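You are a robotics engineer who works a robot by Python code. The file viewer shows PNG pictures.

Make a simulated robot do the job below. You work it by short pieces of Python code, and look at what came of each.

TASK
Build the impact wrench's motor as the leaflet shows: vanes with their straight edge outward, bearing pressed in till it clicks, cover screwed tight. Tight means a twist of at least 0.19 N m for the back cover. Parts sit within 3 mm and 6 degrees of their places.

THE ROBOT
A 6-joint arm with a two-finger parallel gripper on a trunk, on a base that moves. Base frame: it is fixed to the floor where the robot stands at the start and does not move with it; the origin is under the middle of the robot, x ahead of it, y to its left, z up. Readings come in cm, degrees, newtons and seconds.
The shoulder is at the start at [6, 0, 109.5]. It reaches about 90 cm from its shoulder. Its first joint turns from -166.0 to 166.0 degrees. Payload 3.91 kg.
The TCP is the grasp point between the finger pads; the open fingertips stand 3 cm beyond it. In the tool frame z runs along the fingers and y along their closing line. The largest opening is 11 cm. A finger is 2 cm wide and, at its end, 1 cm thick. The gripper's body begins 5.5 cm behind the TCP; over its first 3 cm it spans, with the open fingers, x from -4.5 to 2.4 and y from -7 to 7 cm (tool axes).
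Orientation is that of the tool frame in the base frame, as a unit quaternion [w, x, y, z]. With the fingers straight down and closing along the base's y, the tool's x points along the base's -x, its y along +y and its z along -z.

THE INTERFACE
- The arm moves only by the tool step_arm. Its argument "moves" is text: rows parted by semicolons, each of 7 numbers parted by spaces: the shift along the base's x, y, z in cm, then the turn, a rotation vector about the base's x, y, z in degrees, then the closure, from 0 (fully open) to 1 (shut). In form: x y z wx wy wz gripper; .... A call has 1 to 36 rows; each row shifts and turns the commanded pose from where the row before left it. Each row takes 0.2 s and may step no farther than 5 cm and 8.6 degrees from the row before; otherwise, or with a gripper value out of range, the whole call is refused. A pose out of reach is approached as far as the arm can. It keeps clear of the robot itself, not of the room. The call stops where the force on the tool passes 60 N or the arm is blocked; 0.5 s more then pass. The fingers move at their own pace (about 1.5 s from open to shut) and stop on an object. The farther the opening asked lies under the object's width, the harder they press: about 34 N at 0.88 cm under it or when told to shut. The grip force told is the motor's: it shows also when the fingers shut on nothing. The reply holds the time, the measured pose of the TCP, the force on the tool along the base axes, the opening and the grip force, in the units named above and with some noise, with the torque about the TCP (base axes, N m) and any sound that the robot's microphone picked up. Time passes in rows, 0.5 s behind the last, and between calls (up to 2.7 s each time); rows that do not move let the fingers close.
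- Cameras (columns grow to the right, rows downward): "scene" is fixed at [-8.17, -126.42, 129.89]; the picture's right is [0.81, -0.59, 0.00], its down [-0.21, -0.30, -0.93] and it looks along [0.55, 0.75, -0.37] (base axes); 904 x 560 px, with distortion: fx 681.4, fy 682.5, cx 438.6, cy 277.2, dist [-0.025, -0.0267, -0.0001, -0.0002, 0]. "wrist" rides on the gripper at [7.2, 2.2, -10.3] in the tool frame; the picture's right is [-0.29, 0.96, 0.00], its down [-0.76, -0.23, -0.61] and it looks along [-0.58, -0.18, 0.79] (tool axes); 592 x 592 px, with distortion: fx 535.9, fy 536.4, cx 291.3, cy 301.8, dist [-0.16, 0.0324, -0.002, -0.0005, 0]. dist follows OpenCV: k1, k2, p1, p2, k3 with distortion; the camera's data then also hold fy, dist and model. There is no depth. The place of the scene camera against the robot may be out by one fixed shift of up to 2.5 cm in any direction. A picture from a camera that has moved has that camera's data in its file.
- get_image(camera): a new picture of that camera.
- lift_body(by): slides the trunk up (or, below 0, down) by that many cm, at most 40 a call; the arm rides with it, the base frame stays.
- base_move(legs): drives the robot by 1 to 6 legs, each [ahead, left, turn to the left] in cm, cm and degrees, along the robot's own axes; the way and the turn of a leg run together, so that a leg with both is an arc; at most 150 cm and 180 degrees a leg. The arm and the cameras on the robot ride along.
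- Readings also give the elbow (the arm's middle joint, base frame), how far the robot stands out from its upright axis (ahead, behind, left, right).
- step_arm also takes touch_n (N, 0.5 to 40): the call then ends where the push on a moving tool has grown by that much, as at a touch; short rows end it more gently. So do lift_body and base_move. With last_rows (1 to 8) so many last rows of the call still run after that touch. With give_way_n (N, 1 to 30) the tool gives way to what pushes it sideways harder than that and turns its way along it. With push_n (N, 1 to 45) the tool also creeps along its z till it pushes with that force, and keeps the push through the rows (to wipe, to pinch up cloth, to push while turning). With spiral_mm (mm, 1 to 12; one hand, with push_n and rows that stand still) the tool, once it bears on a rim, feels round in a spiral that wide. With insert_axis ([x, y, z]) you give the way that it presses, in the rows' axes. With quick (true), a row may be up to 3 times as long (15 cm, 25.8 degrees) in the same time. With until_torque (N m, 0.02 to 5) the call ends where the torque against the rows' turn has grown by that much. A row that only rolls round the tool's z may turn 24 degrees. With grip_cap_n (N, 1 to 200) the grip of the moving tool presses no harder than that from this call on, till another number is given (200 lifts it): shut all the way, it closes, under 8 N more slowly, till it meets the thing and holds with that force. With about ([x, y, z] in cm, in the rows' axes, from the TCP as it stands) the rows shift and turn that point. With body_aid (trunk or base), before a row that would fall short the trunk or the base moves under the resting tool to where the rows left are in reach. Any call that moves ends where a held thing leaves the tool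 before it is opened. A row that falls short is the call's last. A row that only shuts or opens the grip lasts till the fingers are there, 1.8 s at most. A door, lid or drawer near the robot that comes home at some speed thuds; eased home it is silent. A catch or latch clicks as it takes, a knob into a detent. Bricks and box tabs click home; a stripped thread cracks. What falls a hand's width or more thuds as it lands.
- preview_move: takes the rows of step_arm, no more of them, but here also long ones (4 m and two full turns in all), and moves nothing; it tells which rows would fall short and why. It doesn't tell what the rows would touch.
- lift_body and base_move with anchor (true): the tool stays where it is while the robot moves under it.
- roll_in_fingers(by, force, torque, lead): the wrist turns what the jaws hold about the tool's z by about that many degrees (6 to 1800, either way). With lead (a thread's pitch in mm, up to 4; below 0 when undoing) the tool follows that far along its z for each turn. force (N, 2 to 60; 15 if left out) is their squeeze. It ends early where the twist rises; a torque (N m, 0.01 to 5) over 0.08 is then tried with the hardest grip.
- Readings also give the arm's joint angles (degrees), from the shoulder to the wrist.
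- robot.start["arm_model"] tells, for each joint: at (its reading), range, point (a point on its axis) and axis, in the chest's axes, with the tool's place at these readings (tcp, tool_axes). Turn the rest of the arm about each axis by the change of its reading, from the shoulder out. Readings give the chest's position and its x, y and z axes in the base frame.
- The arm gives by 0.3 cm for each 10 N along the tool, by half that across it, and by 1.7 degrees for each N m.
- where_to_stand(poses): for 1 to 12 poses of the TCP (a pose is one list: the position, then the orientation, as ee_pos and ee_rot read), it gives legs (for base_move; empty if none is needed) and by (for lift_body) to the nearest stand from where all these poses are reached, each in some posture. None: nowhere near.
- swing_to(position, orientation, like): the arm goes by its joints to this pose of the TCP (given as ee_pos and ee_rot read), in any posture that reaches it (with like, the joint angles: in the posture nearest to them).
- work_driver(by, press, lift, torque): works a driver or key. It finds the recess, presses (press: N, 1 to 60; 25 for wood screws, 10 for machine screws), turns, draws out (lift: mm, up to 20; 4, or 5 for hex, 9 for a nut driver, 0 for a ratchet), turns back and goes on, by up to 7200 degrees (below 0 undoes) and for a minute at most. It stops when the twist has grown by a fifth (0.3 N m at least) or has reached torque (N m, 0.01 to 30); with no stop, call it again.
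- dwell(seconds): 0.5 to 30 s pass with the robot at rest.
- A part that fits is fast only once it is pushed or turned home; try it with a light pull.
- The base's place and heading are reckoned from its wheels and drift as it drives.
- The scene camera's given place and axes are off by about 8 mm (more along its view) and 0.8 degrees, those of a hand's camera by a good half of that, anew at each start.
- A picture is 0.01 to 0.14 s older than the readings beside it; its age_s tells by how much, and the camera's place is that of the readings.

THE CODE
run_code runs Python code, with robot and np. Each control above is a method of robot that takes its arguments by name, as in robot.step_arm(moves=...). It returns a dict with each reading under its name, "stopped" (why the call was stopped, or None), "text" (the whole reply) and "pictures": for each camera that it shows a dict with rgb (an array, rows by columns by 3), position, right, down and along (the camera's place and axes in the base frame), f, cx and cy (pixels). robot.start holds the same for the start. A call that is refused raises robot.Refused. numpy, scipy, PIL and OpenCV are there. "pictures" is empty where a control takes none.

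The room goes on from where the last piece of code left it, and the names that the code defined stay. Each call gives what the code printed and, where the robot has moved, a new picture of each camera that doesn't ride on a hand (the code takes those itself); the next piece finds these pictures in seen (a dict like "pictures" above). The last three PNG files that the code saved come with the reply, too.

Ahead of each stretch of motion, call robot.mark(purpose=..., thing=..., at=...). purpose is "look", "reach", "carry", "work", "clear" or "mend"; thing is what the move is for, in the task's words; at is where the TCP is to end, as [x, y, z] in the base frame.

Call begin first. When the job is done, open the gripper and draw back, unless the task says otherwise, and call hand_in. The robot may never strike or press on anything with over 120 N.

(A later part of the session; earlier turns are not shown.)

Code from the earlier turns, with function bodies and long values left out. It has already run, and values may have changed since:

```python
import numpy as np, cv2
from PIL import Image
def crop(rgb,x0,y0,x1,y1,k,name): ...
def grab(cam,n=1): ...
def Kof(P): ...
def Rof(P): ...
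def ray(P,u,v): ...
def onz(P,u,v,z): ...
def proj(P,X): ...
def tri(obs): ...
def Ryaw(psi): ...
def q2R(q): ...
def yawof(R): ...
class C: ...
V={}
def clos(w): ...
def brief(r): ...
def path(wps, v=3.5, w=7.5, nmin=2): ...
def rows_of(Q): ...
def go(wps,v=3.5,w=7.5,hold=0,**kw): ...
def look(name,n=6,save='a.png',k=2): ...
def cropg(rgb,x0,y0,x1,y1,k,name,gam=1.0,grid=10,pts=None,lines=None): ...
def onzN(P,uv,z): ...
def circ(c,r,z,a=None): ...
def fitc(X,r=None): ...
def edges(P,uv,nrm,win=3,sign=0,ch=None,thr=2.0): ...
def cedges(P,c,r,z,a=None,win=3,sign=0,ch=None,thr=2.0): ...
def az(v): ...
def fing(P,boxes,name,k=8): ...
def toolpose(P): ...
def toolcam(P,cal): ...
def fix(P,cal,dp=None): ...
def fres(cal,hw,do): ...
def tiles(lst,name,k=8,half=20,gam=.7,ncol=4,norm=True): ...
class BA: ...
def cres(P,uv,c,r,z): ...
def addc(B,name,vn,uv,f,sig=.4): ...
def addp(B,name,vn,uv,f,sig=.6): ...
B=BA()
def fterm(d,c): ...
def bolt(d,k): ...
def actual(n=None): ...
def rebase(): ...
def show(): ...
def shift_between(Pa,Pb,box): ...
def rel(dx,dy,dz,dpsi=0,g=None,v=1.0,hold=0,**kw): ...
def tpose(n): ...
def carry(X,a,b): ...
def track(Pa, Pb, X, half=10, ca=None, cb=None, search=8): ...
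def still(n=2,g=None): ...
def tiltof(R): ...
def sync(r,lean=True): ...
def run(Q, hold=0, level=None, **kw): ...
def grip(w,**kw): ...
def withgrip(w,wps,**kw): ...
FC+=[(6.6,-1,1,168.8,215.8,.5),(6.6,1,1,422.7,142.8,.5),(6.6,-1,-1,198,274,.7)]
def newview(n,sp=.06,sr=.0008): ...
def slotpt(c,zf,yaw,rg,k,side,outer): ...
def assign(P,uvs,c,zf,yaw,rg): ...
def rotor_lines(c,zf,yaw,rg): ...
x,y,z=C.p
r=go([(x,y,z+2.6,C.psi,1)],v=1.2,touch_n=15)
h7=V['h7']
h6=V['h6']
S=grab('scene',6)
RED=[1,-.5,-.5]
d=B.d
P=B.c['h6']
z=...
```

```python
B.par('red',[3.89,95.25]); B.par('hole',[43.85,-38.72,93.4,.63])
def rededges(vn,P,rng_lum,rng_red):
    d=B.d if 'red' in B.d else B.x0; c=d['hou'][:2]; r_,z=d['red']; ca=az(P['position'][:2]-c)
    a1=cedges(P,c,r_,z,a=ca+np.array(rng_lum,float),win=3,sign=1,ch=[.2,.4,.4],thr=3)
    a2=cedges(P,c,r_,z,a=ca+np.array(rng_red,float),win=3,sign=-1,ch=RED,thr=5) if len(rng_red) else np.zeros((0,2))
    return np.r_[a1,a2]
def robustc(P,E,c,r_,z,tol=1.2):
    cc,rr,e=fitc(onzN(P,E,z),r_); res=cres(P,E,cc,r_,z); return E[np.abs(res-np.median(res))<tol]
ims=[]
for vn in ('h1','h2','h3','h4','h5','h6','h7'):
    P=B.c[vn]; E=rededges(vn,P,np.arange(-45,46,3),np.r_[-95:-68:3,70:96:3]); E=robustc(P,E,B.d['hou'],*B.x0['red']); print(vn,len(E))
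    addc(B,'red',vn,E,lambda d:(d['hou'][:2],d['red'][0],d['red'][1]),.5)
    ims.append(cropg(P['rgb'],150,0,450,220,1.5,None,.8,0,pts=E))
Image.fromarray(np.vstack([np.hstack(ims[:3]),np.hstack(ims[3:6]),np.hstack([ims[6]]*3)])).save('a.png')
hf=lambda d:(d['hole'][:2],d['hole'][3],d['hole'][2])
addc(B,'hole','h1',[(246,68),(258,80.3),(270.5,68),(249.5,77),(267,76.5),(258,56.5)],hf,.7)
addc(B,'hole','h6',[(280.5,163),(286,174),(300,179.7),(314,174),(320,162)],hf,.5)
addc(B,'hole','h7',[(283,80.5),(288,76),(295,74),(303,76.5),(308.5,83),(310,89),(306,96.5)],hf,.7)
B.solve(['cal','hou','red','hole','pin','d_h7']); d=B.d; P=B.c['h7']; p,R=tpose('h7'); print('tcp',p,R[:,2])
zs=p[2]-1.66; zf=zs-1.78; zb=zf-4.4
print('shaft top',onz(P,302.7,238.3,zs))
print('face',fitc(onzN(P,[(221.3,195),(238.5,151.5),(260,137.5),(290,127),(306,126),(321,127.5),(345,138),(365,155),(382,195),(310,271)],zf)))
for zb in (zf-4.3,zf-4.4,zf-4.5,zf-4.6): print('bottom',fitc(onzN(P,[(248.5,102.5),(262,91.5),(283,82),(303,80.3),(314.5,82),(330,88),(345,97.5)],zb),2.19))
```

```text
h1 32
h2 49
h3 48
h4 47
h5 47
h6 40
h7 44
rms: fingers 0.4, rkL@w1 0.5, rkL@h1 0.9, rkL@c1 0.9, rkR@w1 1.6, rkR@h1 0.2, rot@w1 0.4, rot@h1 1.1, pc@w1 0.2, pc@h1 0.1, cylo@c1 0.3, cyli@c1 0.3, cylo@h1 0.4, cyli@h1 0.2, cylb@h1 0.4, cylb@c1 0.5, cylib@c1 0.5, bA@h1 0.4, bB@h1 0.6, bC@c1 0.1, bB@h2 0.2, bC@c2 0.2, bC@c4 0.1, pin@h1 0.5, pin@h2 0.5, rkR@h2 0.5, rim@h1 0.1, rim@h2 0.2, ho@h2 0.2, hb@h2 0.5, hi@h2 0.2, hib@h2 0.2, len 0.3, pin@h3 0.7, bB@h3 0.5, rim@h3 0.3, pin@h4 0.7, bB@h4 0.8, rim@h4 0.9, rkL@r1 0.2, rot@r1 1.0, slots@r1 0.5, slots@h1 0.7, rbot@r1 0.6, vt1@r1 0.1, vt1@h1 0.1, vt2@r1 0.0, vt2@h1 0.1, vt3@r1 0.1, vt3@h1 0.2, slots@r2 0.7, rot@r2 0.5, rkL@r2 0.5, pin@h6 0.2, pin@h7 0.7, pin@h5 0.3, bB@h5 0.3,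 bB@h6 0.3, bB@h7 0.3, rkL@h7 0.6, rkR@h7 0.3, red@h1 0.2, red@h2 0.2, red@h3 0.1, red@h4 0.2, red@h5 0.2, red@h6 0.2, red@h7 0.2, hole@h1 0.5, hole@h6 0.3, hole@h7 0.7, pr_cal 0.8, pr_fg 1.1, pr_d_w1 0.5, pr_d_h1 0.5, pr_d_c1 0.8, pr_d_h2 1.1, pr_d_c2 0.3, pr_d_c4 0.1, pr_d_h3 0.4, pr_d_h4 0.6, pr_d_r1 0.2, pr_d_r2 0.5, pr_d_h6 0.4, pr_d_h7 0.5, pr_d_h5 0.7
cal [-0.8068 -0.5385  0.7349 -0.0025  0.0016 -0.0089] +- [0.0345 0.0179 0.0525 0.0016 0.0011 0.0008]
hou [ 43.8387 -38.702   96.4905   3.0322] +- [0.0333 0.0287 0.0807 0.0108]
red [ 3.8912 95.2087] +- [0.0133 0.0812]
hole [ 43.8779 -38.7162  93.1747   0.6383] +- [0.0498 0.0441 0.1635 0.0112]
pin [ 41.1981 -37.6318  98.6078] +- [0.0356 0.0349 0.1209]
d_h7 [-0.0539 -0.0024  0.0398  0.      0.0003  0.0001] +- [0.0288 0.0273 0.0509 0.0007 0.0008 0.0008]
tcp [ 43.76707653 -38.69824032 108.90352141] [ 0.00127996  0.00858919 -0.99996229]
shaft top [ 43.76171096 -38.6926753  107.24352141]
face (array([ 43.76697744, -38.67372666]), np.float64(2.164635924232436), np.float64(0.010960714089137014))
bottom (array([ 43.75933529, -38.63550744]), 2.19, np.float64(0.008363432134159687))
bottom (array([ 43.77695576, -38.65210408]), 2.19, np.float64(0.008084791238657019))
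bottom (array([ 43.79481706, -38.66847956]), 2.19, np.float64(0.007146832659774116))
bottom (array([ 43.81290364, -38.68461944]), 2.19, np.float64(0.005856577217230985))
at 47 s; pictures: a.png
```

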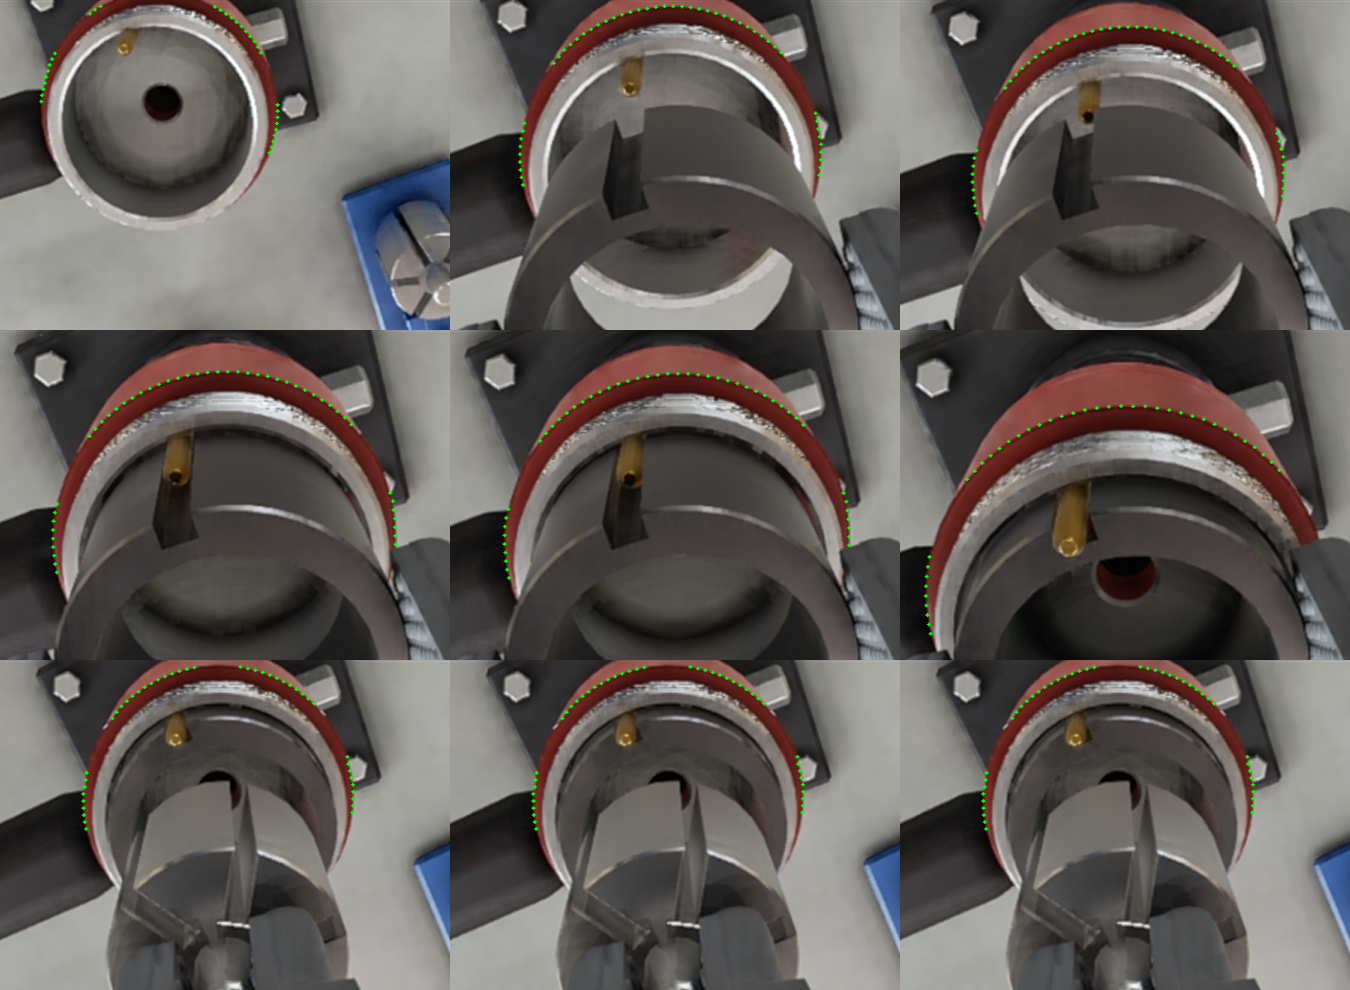

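```python
robot.mark(purpose='carry',thing='rotor',at=[43.85,-38.71,101.4])
x,y,z=C.p; ps=C.psi
Q=path([(x+.17,y-.1,z-1.5,ps,1),(x+.17,y-.1,z-4,ps,1),(x+.1,y-.07,z-5.9,ps,1)],v=.5)
r=run(Q,touch_n=6); show(); P=look('h8')
def locate(vn,pin=True,ref=None,lum=np.arange(-45,46,3),red=np.r_[-95:-68:3,70:96:3]):
    # place a view against the housing's red sleeve
    newview(vn); d=B.d; B.x0['d_'+vn]=np.zeros(6)
    P=fix(V[vn],d['cal']); c=d['hou'][:2]; r_,z=d['red']
    for it in range(2):
        ca=az(P['position'][:2]-c)
        E=np.r_[cedges(P,c,r_,z,a=ca+np.array(lum,float),win=6 if it==0 else 2.5,sign=1,ch=[.2,.4,.4],thr=3) if it else np.zeros((0,2)),cedges(P,c,r_,z,a=ca+np.array(red,float),win=7 if it==0 else 2.5,sign=-1,ch=RED,thr=5),
                cedges(P,c,r_,z,a=ca+np.array(lum,float),win=6,sign=1,ch=[.2,.4,.4],thr=3) if it==0 else np.zeros((0,2))]
        c=fitc(onzN(P,E,z),r_)[0]
    E=robustc(P,E,c,r_,z); addc(B,'red',vn,E,lambda d:(d['hou'][:2],d['red'][0],d['red'][1]),.5); return E
E=locate('h8'); B.solve(['d_h8'],False); p,R=tpose('h8'); print(len(E),'tcp',p,R[:,2])
cropg(V['h8']['rgb'],170,0,430,280,4,'b.png',.6,pts=E)
```

```text
t 50.2 pos [43.89, -38.69, 103.06] cmd [ 43.82 -38.82 103.  ] yaw -27.43/-27.20 z [ 0.0014  0.0058 -1.    ] F [0.0, 0.4, -4.1] T [0.02, -0.02, -0.03] open 1.13 gf 33.8 stop None
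    joint angles: [18.9, 13.7, 0.0, 111.7, 0.5, 54.6, 8.3] | joints allow a turn about the tool's z of: [160.0, -180.0] | trunk travel left (down, up): [-53.5, 5.5]
actual [ 43.753 -38.858 103.056] -27.44 [ 0.0014  0.0061 -1.    ] err [-0.067 -0.038  0.056] -0.24
h8 cam [ 38.34 -33.65 113.38] in tool [  7.26   1.98 -10.3 ] vs cmd [  7.24   2.09 -10.38]
d_h8 [ 6.080e-02  1.071e-01  6.200e-03  1.000e-04 -1.000e-04 -0.000e+00] +- [0.0259 0.0248 0.044  0.0008 0.0008 0.0008]
49 tcp [ 43.81394329 -38.75040885 103.0617117 ] [ 0.00147407  0.0062264  -0.99997953]
at 50 s; pictures: scene, a.png, b.png
```

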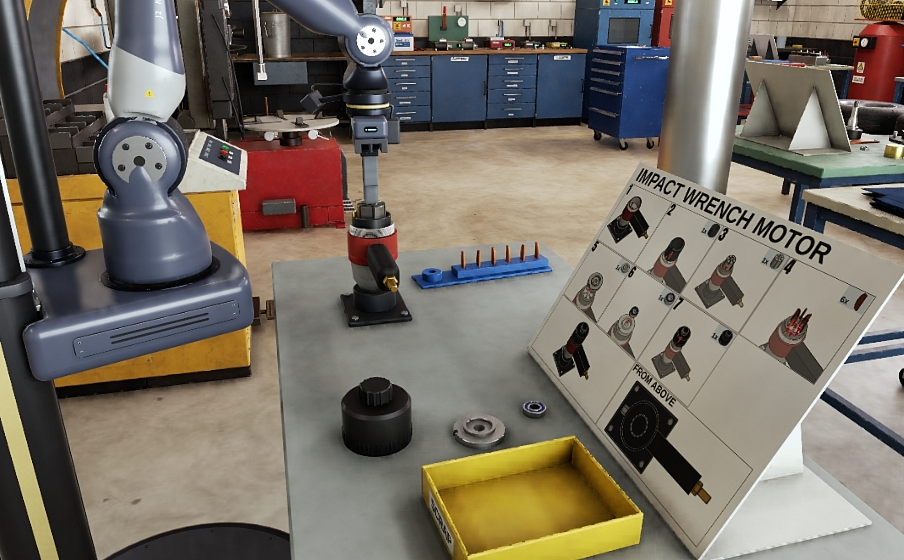

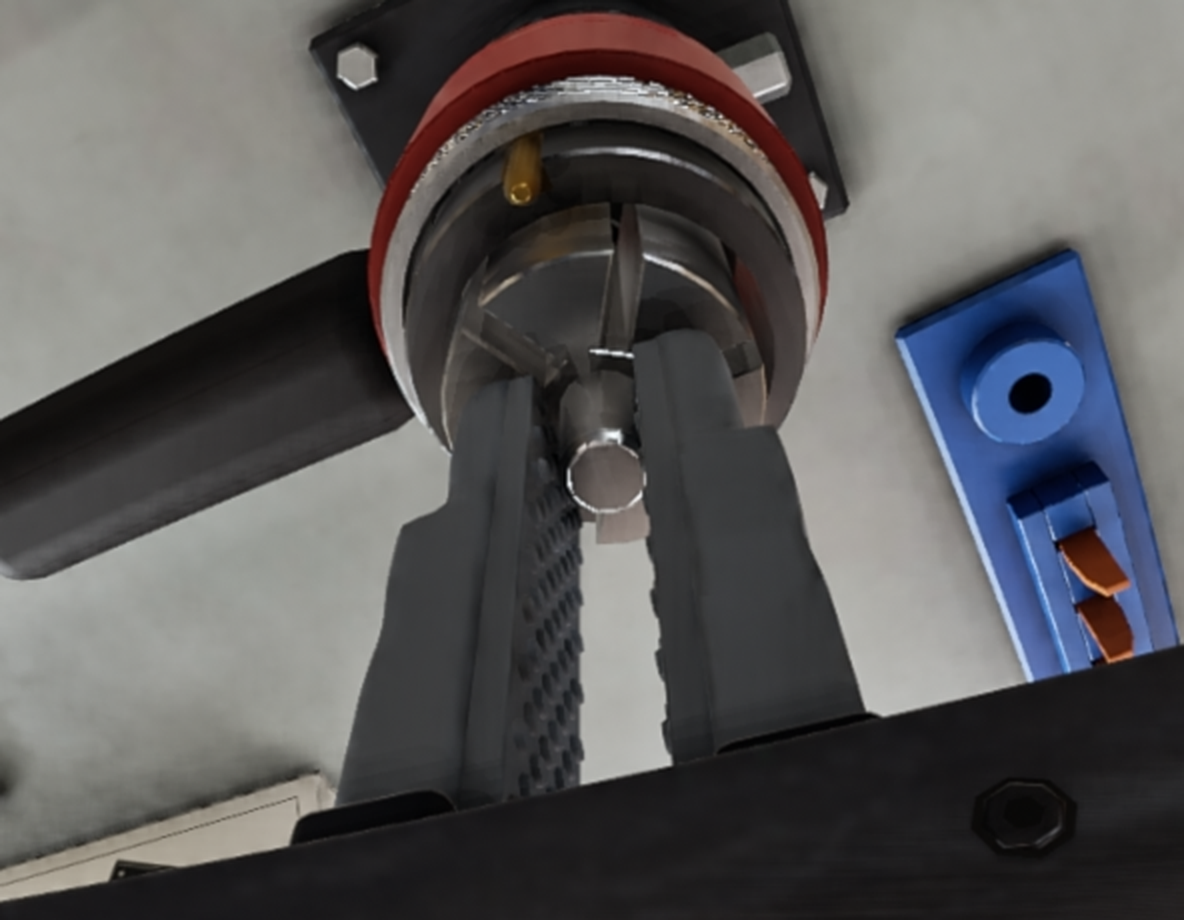

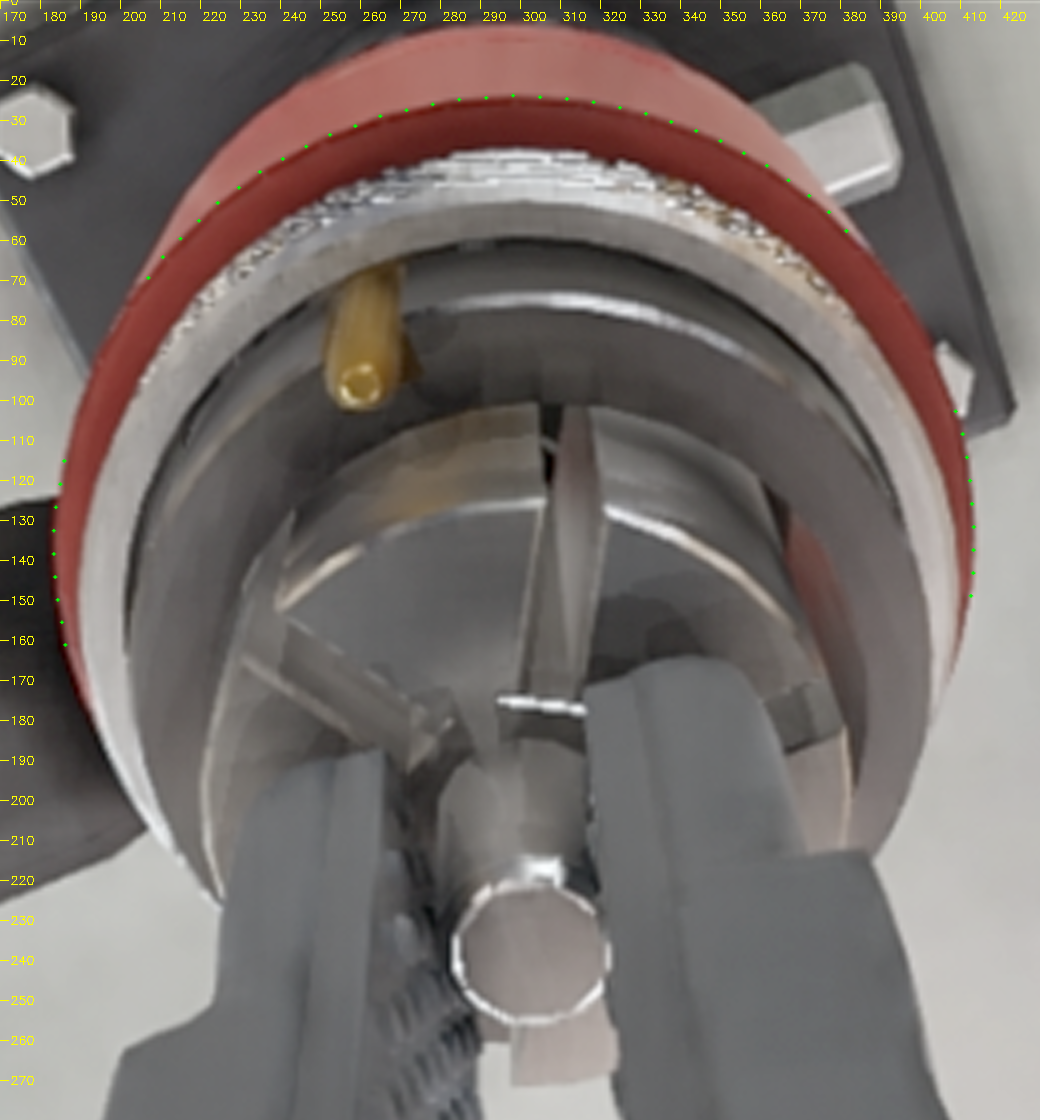

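```python
x,y,z=C.p; ps=C.psi
Q=np.array([[x,y,z-k*.2,ps,1] for k in range(0,12)])
r=run(Q,touch_n=9); show(); P=look('h9')
E=locate('h9'); B.solve(['d_h9'],False); p,R=tpose('h9'); print(len(E),'tcp',p,R[:,2])
```

```text
t 53.1 pos [43.86, -38.71, 101.28] cmd [ 43.82 -38.82 101.25] yaw -27.43/-27.20 z [-0.      0.0083 -1.    ] F [-0.6, 0.2, -4.9] T [0.02, 0.0, 0.02] open 1.13 gf 33.8 stop stopped in row 11: the force on the tool changed by as much as was asked; the commanded pose now lies on the row's line, as far along as the tool got
    joint angles: [18.9, 15.9, 0.0, 113.0, 0.6, 51.1, 8.2] | joints allow a turn about the tool's z of: [160.0, -180.0] | trunk travel left (down, up): [-53.5, 5.5] | stopped in row 11: the force on the tool changed by as much as was asked; the commanded pose now lies on the row's line, as far along as the tool got
actual [ 43.824 -38.754 101.264] -27.37 [ 9.0e-04  7.8e-03 -1.0e+00] err [0.004 0.066 0.014] -0.17
h9 cam [ 38.41 -33.57 111.6 ] in tool [  7.24   2.13 -10.28] vs cmd [  7.21   2.2  -10.35]
d_h9 [ 0.0073  0.0471  0.0115  0.0001 -0.     -0.    ] +- [0.0238 0.023  0.0409 0.0008 0.0008 0.0008]
49 tcp [ 43.83098263 -38.70714947 101.27564328] [ 9.08008169e-04  7.85330320e-03 -9.99968750e-01]
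at 53 s; pictures: scene, a.png
```

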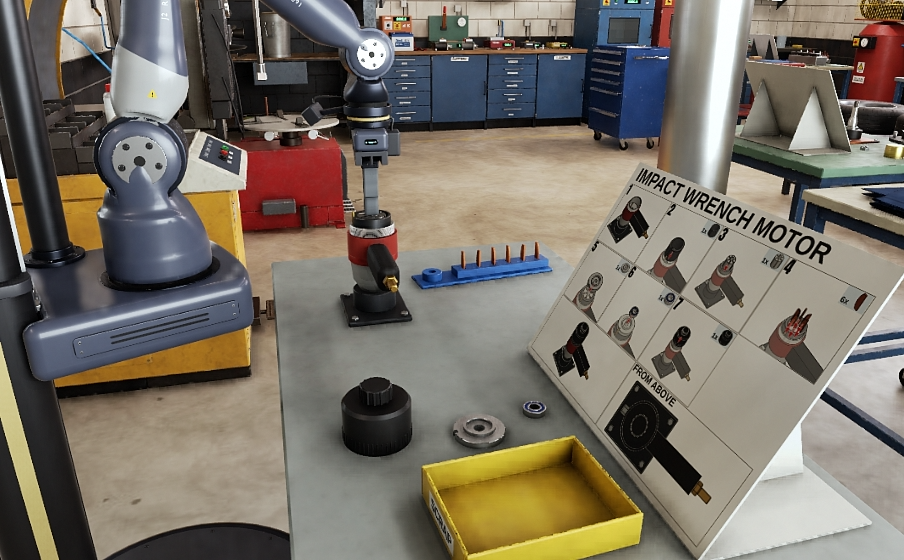

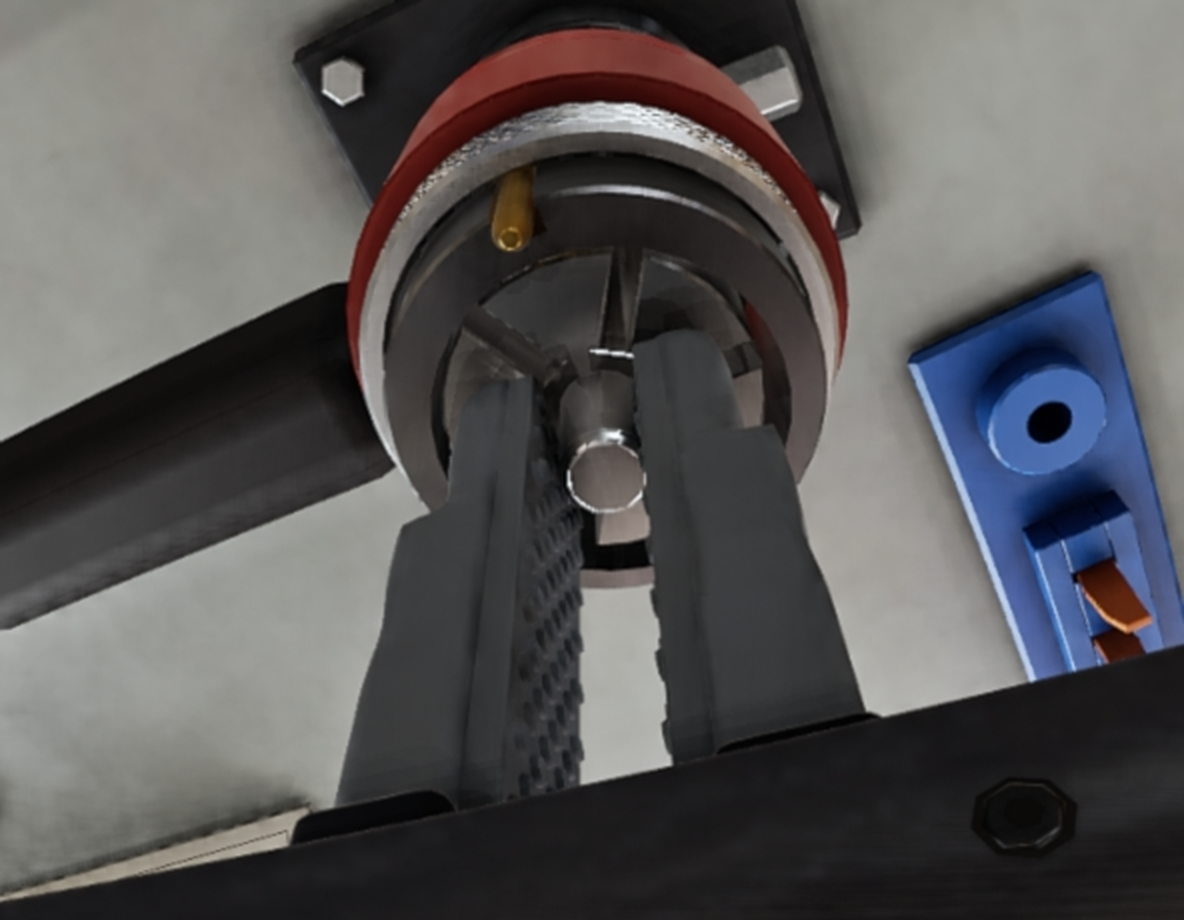

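```python
robot.mark(purpose='clear',thing='rotor',at=[43.82,-38.8,104.5])
x,y,z=C.p
r=run(withgrip(2.6,[(x,y,104.3,C.psi,clos(2.6))],v=2.5))
robot.mark(purpose='reach',thing='vane 1',at=[64.2,-35.7,92.3])
go([(52,-37.6,104.5,-58,clos(2.6)),(62.5,-35.95,97,-98,clos(2.0)),(64.2,-35.78,92.3,-105.8,clos(2.0))])
show(); P=look('v1a')
```

```text
t 54.6 pos [43.73, -38.75, 104.4] cmd [ 43.82 -38.82 104.3 ] yaw -27.43/-27.20 z [-0.      0.0083 -1.    ] F [0.3, -0.8, -0.3] T [0.01, 0.0, 0.0] open 2.65 gf 0.0 stop None
    joint angles: [18.9, 12.1, 0.0, 110.9, 0.5, 57.1, 8.3] | joints allow a turn about the tool's z of: [160.0, -180.0] | trunk travel left (down, up): [-53.5, 5.5]
t 57.9 pos [64.15, -35.52, 92.3] cmd [ 64.2  -35.78  92.3 ] yaw -105.53/-105.80 z [ 0.004 -0.002 -1.   ] F [0.0, 0.5, -0.1] T [-0.02, 0.03, 0.0] open 2.04 gf 0.0 stop None
    joint angles: [7.9, 48.9, 0.0, 78.6, -0.1, 52.2, 98.0] | joints allow a turn about the tool's z of: [70.0, -270.0] | trunk travel left (down, up): [-53.5, 5.5]
actual [ 64.076 -35.59   92.264] -105.62 [ 0.0047 -0.0035 -1.    ] err [-0.124  0.19  -0.036] 0.18
v1a cam [ 68.08 -29.19 102.56] in tool [  7.14   2.14 -10.26] vs cmd [  7.4    1.94 -10.26]
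at 58 s; pictures: scene, a.png
```

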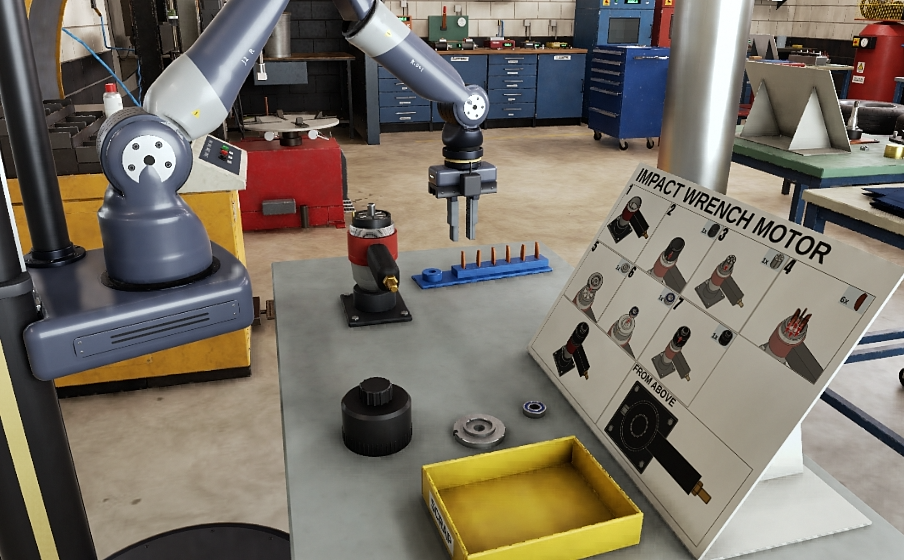

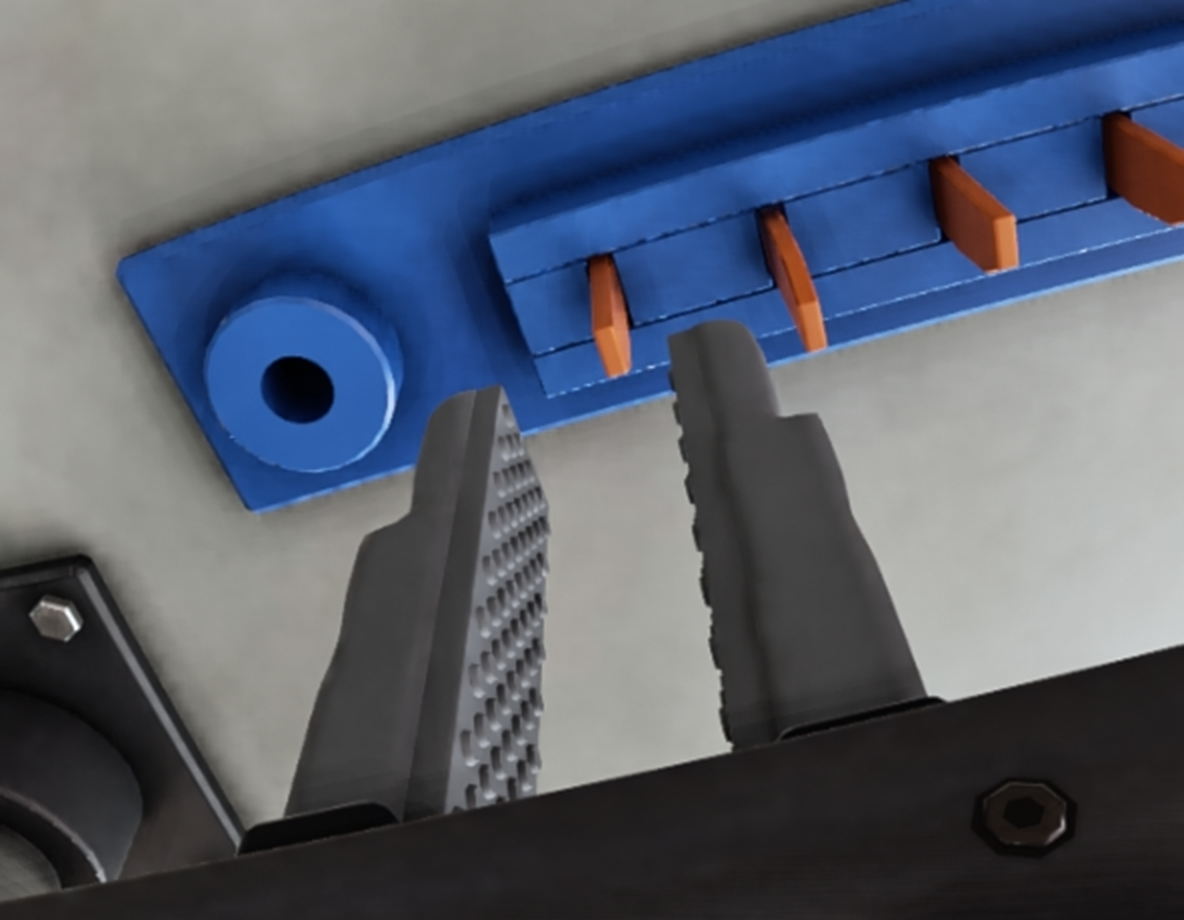

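```python
v1a=V['v1a']
ims=[cropg(v1a['rgb'],x,y,x+60,y+90,7,None,.8) for x,y in[(275,110),(365,92),(455,62)]]
Image.fromarray(np.hstack(ims)).save('a.png')
tiles([(v1a,58,135),(v1a,125,256),(v1a,28,310),(v1a,148.5,194.5),(h7,484,160),(V['h8'],515,197),(V['h9'],524.5,211),(v1a,250,192.5),(v1a,334,168.5),(h7,520,246),(h7,526,280),(h7,542,305)],'b.png')
```

```text
at 58 s; pictures: a.png, b.png
```

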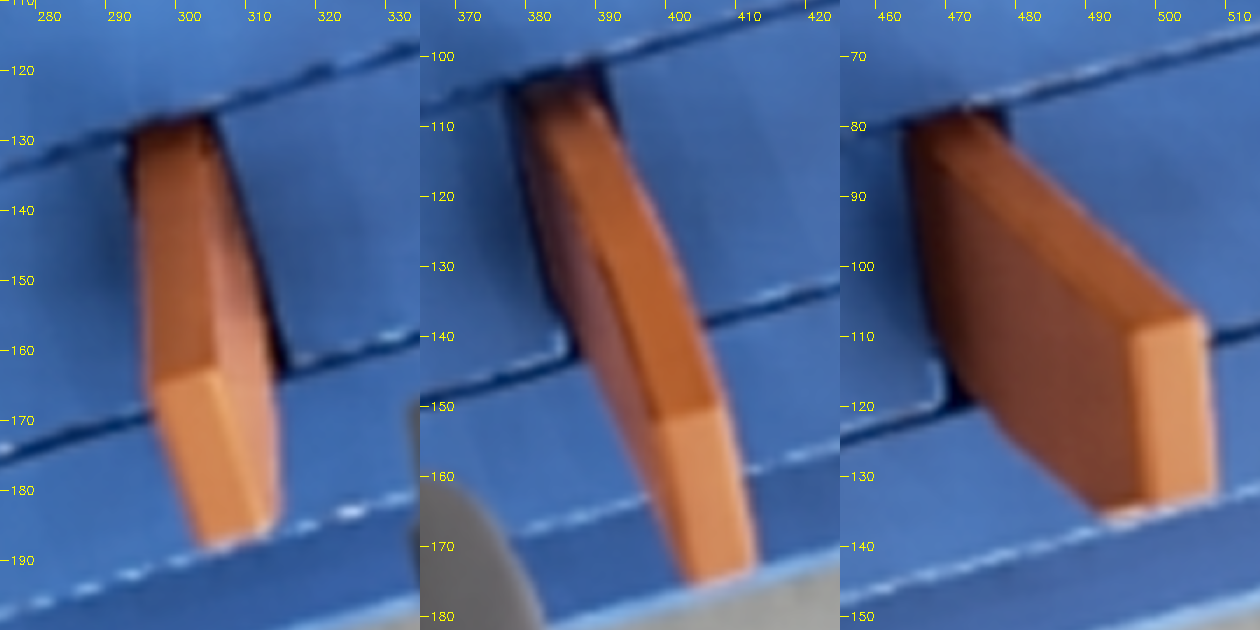

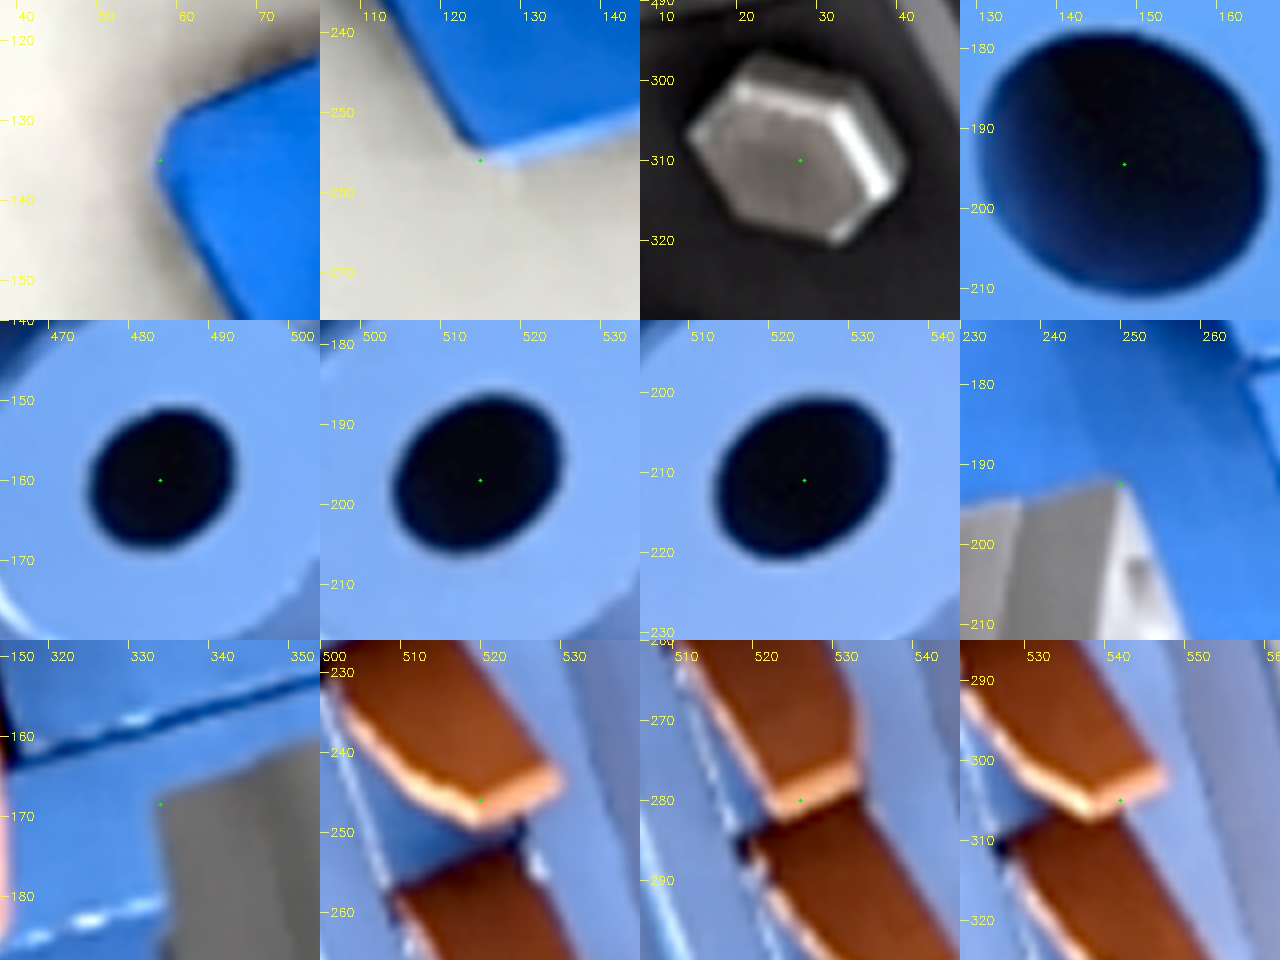

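```python
newview('v1a')
FC+=[(2.04,-1,1,250,191.5,.5),(2.04,1,1,333,167.5,.5)]
B.par('hh',[58.35,-34.3,84])
for vn,u in (('v1a',(148.3,194.5)),('h7',(484.2,159.9)),('h8',(514.6,196.5)),('h9',(524.3,211))): addp(B,'hh',vn,u,lambda d:d['hh'],.5)
for k,u,u7 in ((1,(305.2,175.9),(524.6,245.6)),(2,(406.3,163),(527.5,278.5)),(3,(502.8,120.7),(543,303.8))):
    addp(B,'vt%d'%k,'v1a',u,lambda d,k=k:d['vt%d'%k],.5); addp(B,'vt%d'%k,'h7',u7,lambda d,k=k:d['vt%d'%k],.8)
addp(B,'bA','v1a',(26.3,310),lambda d:bolt(d,0),.8); addp(B,'rkR','v1a',(57,136),lambda d:d['rkR'],1.2); addp(B,'rkL','v1a',(126,256.3),lambda d:d['rkL'],1.2)
B.solve(['cal','fg','vt1','vt2','vt3','hh','d_v1a','hou','zt']); d=B.d; P=B.c['v1a']
p,R=tpose('v1a'); print('tcp',p,R[:,2],yawof(R)); print('vane top in tool',R.T@(d['vt1']-p))
for k,u in ((1,[(296.5,165.3),(306,162.7),(314,186.3),(304.3,189.3)]),(2,[(399.5,152),(408,149.7),(413.5,174),(404,176.3)]),(3,[(496.3,109.5),(507,106.5),(509,132),(499,134.8)])):
    X=onzN(P,u,d['vt%d'%k][2]); print(k,az(X[0]+X[1]-X[2]-X[3]),np.linalg.norm(X[0]-X[1]),np.linalg.norm(X[0]-X[3]))
X=onzN(P,[(255,142),(420,94),(590,49)],84.1); print('rack dir',az(X[2]-X[0]),az(d['vt3']-d['vt1']),np.linalg.norm(d['vt3']-d['vt1']))
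for z in (83.8,84,84.2,84.4): print(z,onzN(P,[(299,127.5),(292.5,129),(305.7,125.5),(316.5,163.5)],z).round(2).tolist())
```

```text
rms: fingers 0.4, rkL@w1 0.5, rkL@h1 1.0, rkL@c1 1.0, rkR@w1 1.6, rkR@h1 0.2, rot@w1 0.3, rot@h1 1.1, pc@w1 0.2, pc@h1 0.1, cylo@c1 0.3, cyli@c1 0.3, cylo@h1 0.4, cyli@h1 0.2, cylb@h1 0.4, cylb@c1 0.5, cylib@c1 0.5, bA@h1 0.5, bB@h1 0.6, bC@c1 0.1, bB@h2 0.2, bC@c2 0.2, bC@c4 0.1, pin@h1 0.5, pin@h2 0.5, rkR@h2 0.5, rim@h1 0.1, rim@h2 0.2, ho@h2 0.2, hb@h2 0.5, hi@h2 0.2, hib@h2 0.2, len 0.3, pin@h3 0.7, bB@h3 0.6, rim@h3 0.3, pin@h4 0.7, bB@h4 0.7, rim@h4 0.9, rkL@r1 0.2, rot@r1 1.0, slots@r1 0.5, slots@h1 0.7, rbot@r1 0.6, vt1@r1 0.7, vt1@h1 0.1, vt2@r1 0.1, vt2@h1 0.4, vt3@r1 0.2, vt3@h1 0.5, slots@r2 0.7, rot@r2 0.5, rkL@r2 0.5, pin@h6 0.2, pin@h7 0.6, pin@h5 0.3, bB@h5 0.3, bB@h6 0.3, bB@h7 0.3, rkL@h7 0.5, rkR@h7 0.4, red@h1 0.2, red@h2 0.2, red@h3 0.1, red@h4 0.2, red@h5 0.2, red@h6 0.2, red@h7 0.2, hole@h1 0.6, hole@h6 0.3, hole@h7 0.8, red@h8 0.2, red@h9 0.2, hh@v1a 0.3, hh@h7 0.5, hh@h8 0.5, hh@h9 0.3, vt1@v1a 0.4, vt1@h7 0.0, vt2@v1a 0.1, vt2@h7 0.3, vt3@v1a 0.2, vt3@h7 0.1, bA@v1a 0.2, rkR@v1a 0.3, rkL@v1a 0.5, pr_cal 0.8, pr_fg 0.9, pr_d_w1 0.5, pr_d_h1 0.4, pr_d_c1 0.8, pr_d_h2 1.2, pr_d_c2 0.2, pr_d_c4 0.1, pr_d_h3 0.3, pr_d_h4 0.7, pr_d_r1 0.1, pr_d_r2 0.5, pr_d_h6 0.4, pr_d_h7 0.7, pr_d_h5 0.7, pr_d_h8 0.9, pr_d_h9 0.4, pr_d_v1a 0.1
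cal [-0.8184 -0.5442  0.7627 -0.0024  0.0014 -0.0089] +- [0.0257 0.016  0.0343 0.0014 0.001  0.0008]
fg [0.971  0.1629 2.9999] +- [0.0072 0.0201 0.01  ]
vt1 [ 64.2068 -35.6953  86.9058] +- [0.0386 0.0354 0.0696]
vt2 [ 66.9576 -36.9807  86.887 ] +- [0.0449 0.0403 0.0759]
vt3 [ 69.9745 -37.2942  86.9081] +- [0.0566 0.0447 0.0847]
hh [ 58.3878 -34.3068  83.9325] +- [0.0355 0.0321 0.0605]
d_v1a [-0.0017  0.0042  0.0037 -0.0001  0.      0.0001] +- [0.0446 0.0322 0.0437 0.0008 0.0008 0.0008]
hou [ 43.8406 -38.7224  96.4634   3.0319] +- [0.0274 0.0237 0.0663 0.0094]
zt [82.0133] +- [0.0821]
tcp [ 64.07392211 -35.58620063  92.26733713] [ 0.00467651 -0.00360291 -0.99998257] -105.61005628993887
vane top in tool [-0.05748807  0.12797477  5.36244625]
1 74.85177016227132 0.29082735714894464 0.8140540448393663
2 74.42064105524734 0.25639233059685335 0.8024044350432069
3 73.89023979291697 0.3186864785758972 0.7852322552124278
rack dir -15.565259753233914 -15.494123879466617 5.985276519100561
83.8 [[64.33, -35.29, 83.8], [64.12, -35.21, 83.8], [64.57, -35.35, 83.8], [64.15, -36.74, 83.8]]
84 [[64.37, -35.23, 84.0], [64.15, -35.15, 84.0], [64.6, -35.29, 84.0], [64.18, -36.67, 84.0]]
84.2 [[64.4, -35.17, 84.2], [64.19, -35.09, 84.2], [64.63, -35.23, 84.2], [64.22, -36.59, 84.2]]
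84.4 [[64.43, -35.11, 84.4], [64.23, -35.03, 84.4], [64.66, -35.17, 84.4], [64.25, -36.51, 84.4]]
at 58 s; pictures: none, as the robot has not moved
```

```python
def ev(a): return np.array([np.cos(np.radians(a)),np.sin(np.radians(a)),0])
def descend_to_vane(vn,top,name):
    p,R=tpose(vn); pad=np.array(top)-.05*R[:,0]; tgt=pad-2.5*R[:,2]; tgt[2]=86.9-1.0+3
    dl=tgt-p; print('delta',dl.round(3)); robot.mark(purpose='reach',thing=name,at=[round(float(t),2) for t in tgt])
    x,y,z=C.p+dl
    Q=path([(x,y,z+1.6,C.psi,C.g),(x,y,z,C.psi,C.g)],v=.8)
    return run(Q,touch_n=4)
r=descend_to_vane('v1a',B.d['vt1'],'vane 1'); show(); P=look('v1b')
```

```text
delta [ 0.108 -0.148 -3.367]
t 60.4 pos [64.35, -35.69, 89.06] cmd [ 64.31 -35.93  88.93] yaw -105.53/-105.80 z [ 0.004 -0.002 -1.   ] F [-0.4, 1.3, 0.1] T [0.0, 0.01, 0.0] open 2.04 gf 0.0 stop None
    joint angles: [8.0, 52.7, 0.0, 78.4, -0.1, 48.5, 97.8] | joints allow a turn about the tool's z of: [70.0, -270.0] | trunk travel left (down, up): [-53.5, 5.5]
actual [ 64.278 -35.835  88.866] -105.61 [ 0.0049 -0.004  -1.    ] err [-0.029  0.093 -0.067] 0.19
v1b cam [ 68.28 -29.43  99.16] in tool [  7.08   2.16 -10.1 ] vs cmd [  7.33   2.05 -10.23]
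at 60 s; pictures: scene, a.png
```

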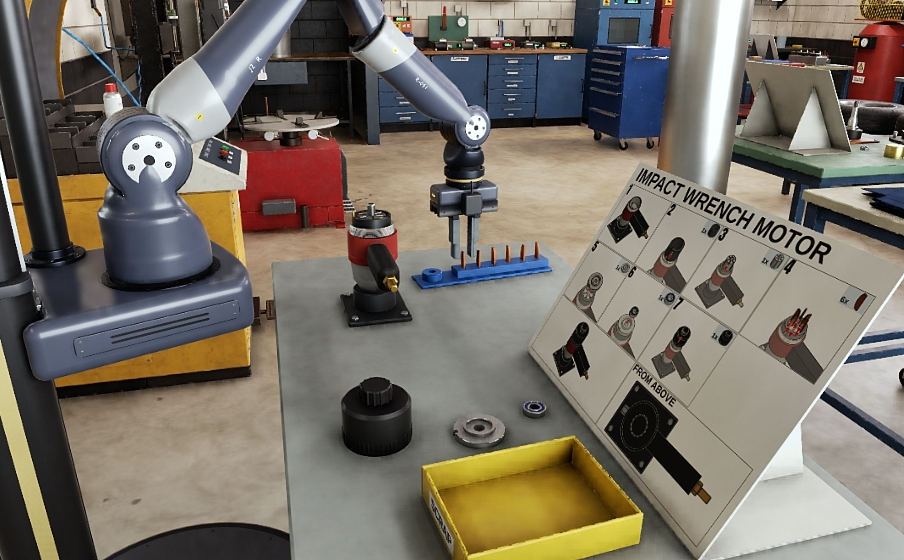

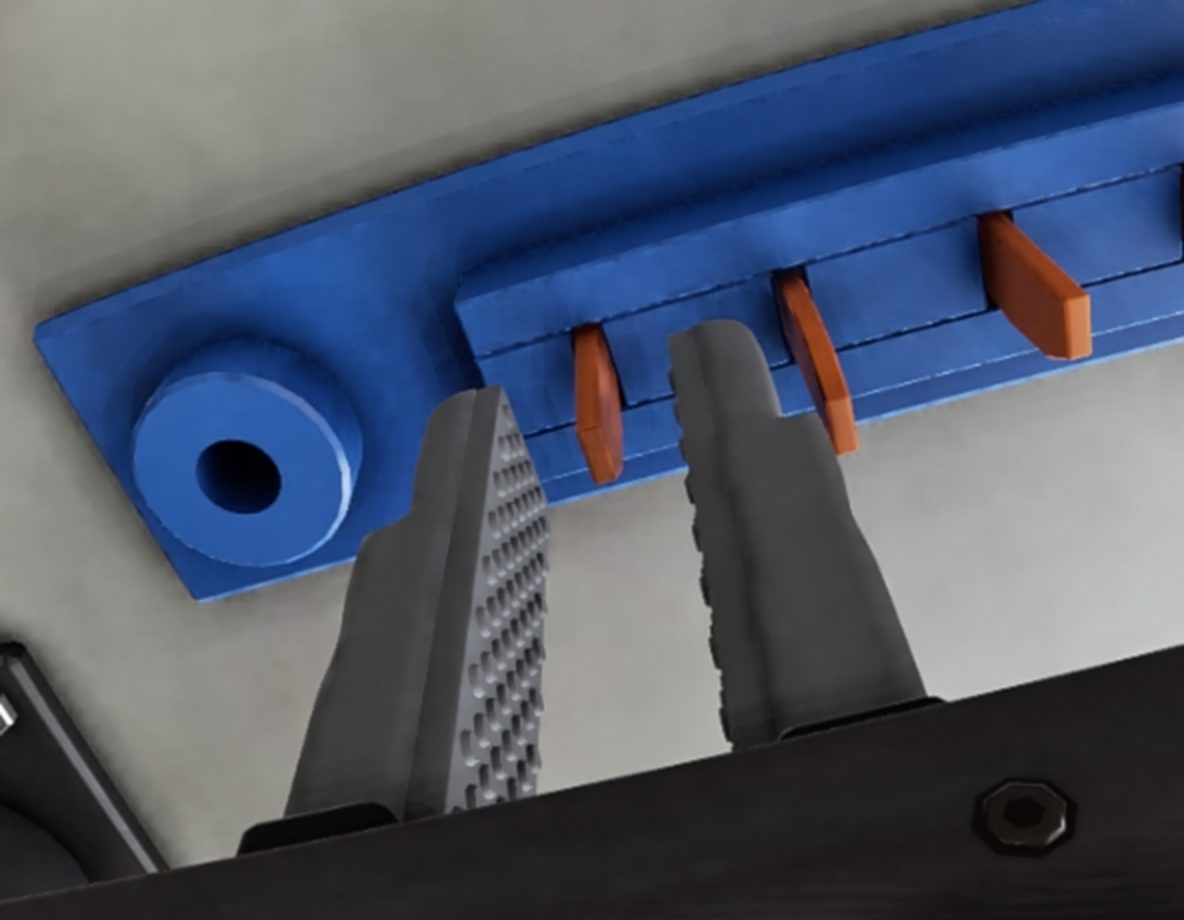

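```python
cal=B.d['cal']; T=toolcam(V['v1b'],cal)
print('vane top in tool',onz(T,297.8,228,2.03))
r=grip(None); P=look('v1c',save=None)
HC=np.r_[B.d['hou'][:2],0]
def hover_pose(a,rr=1.8): return HC+ev(a)*rr
h=hover_pose(68)
robot.mark(purpose='carry',thing='vane 1',at=[round(h[0],2),round(h[1],2),105.2])
x,y,z=C.p
r=go([(x,y,z+2.2,C.psi,1)],v=1.0,touch_n=8)
if not r['stopped']:
    go([(x-1.5,y,z+8,C.psi-.5,1),(52,-36.6,106.5,-110,1),(h[0],h[1]-.08,105.2,-112,1)],v=3.2)
show(); P=look('v1d')
cropg(V['v1c']['rgb'],240,120,360,280,6,'b.png',.7)
```

```text
vane top in tool [ 0.11028466 -0.09677283  2.03      ]
t 60.9 pos [64.3, -35.69, 89.09] cmd [ 64.31 -35.93  88.93] yaw -105.53/-105.80 z [ 0.004 -0.002 -1.   ] F [0.6, -0.6, 0.2] T [0.05, -0.04, 0.01] open 0.23 gf 33.5 stop None
    mean force: [-0.07, 0.06, 0.17] | joint angles: [8.0, 52.6, 0.0, 78.5, -0.1, 48.6, 97.8] | joints allow a turn about the tool's z of: [70.0, -270.0] | trunk travel left (down, up): [-53.5, 5.5]
v1c cam [ 68.24 -29.43  99.18] in tool [  7.08   2.16 -10.09] vs cmd [  7.32   2.01 -10.25]
t 62.4 pos [64.39, -35.68, 91.29] cmd [ 64.31 -35.93  91.13] yaw -105.53/-105.80 z [ 0.004 -0.002 -1.   ] F [0.1, -0.3, 0.3] T [0.0, 0.01, 0.01] open 0.2 gf 33.8 stop None
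    joint angles: [7.9, 50.3, 0.0, 78.3, -0.1, 51.2, 97.9] | joints allow a turn about the tool's z of: [70.0, -270.0] | trunk travel left (down, up): [-53.5, 5.5]
t 65.9 pos [44.6, -36.92, 105.39] cmd [ 44.51 -37.13 105.2 ] yaw -112.02/-112.00 z [ 0.0033  0.0022 -1.    ] F [-0.8, -0.5, 1.0] T [0.01, -0.02, 0.03] open 0.2 gf 34.3 stop None
    joint angles: [15.2, 11.4, 0.0, 109.8, 0.3, 58.5, 96.9] | joints allow a turn about the tool's z of: [70.0, -270.0] | trunk travel left (down, up): [-53.5, 5.5]
actual [ 44.686 -36.899 105.226] -112.13 [ 0.0044  0.0023 -1.    ] err [0.171 0.234 0.026] -0.13
v1d cam [ 49.39 -31.06 115.56] in tool [  7.26   2.27 -10.14] vs cmd [  7.46   2.24 -10.36]
at 66 s; pictures: scene, a.png, b.png
```

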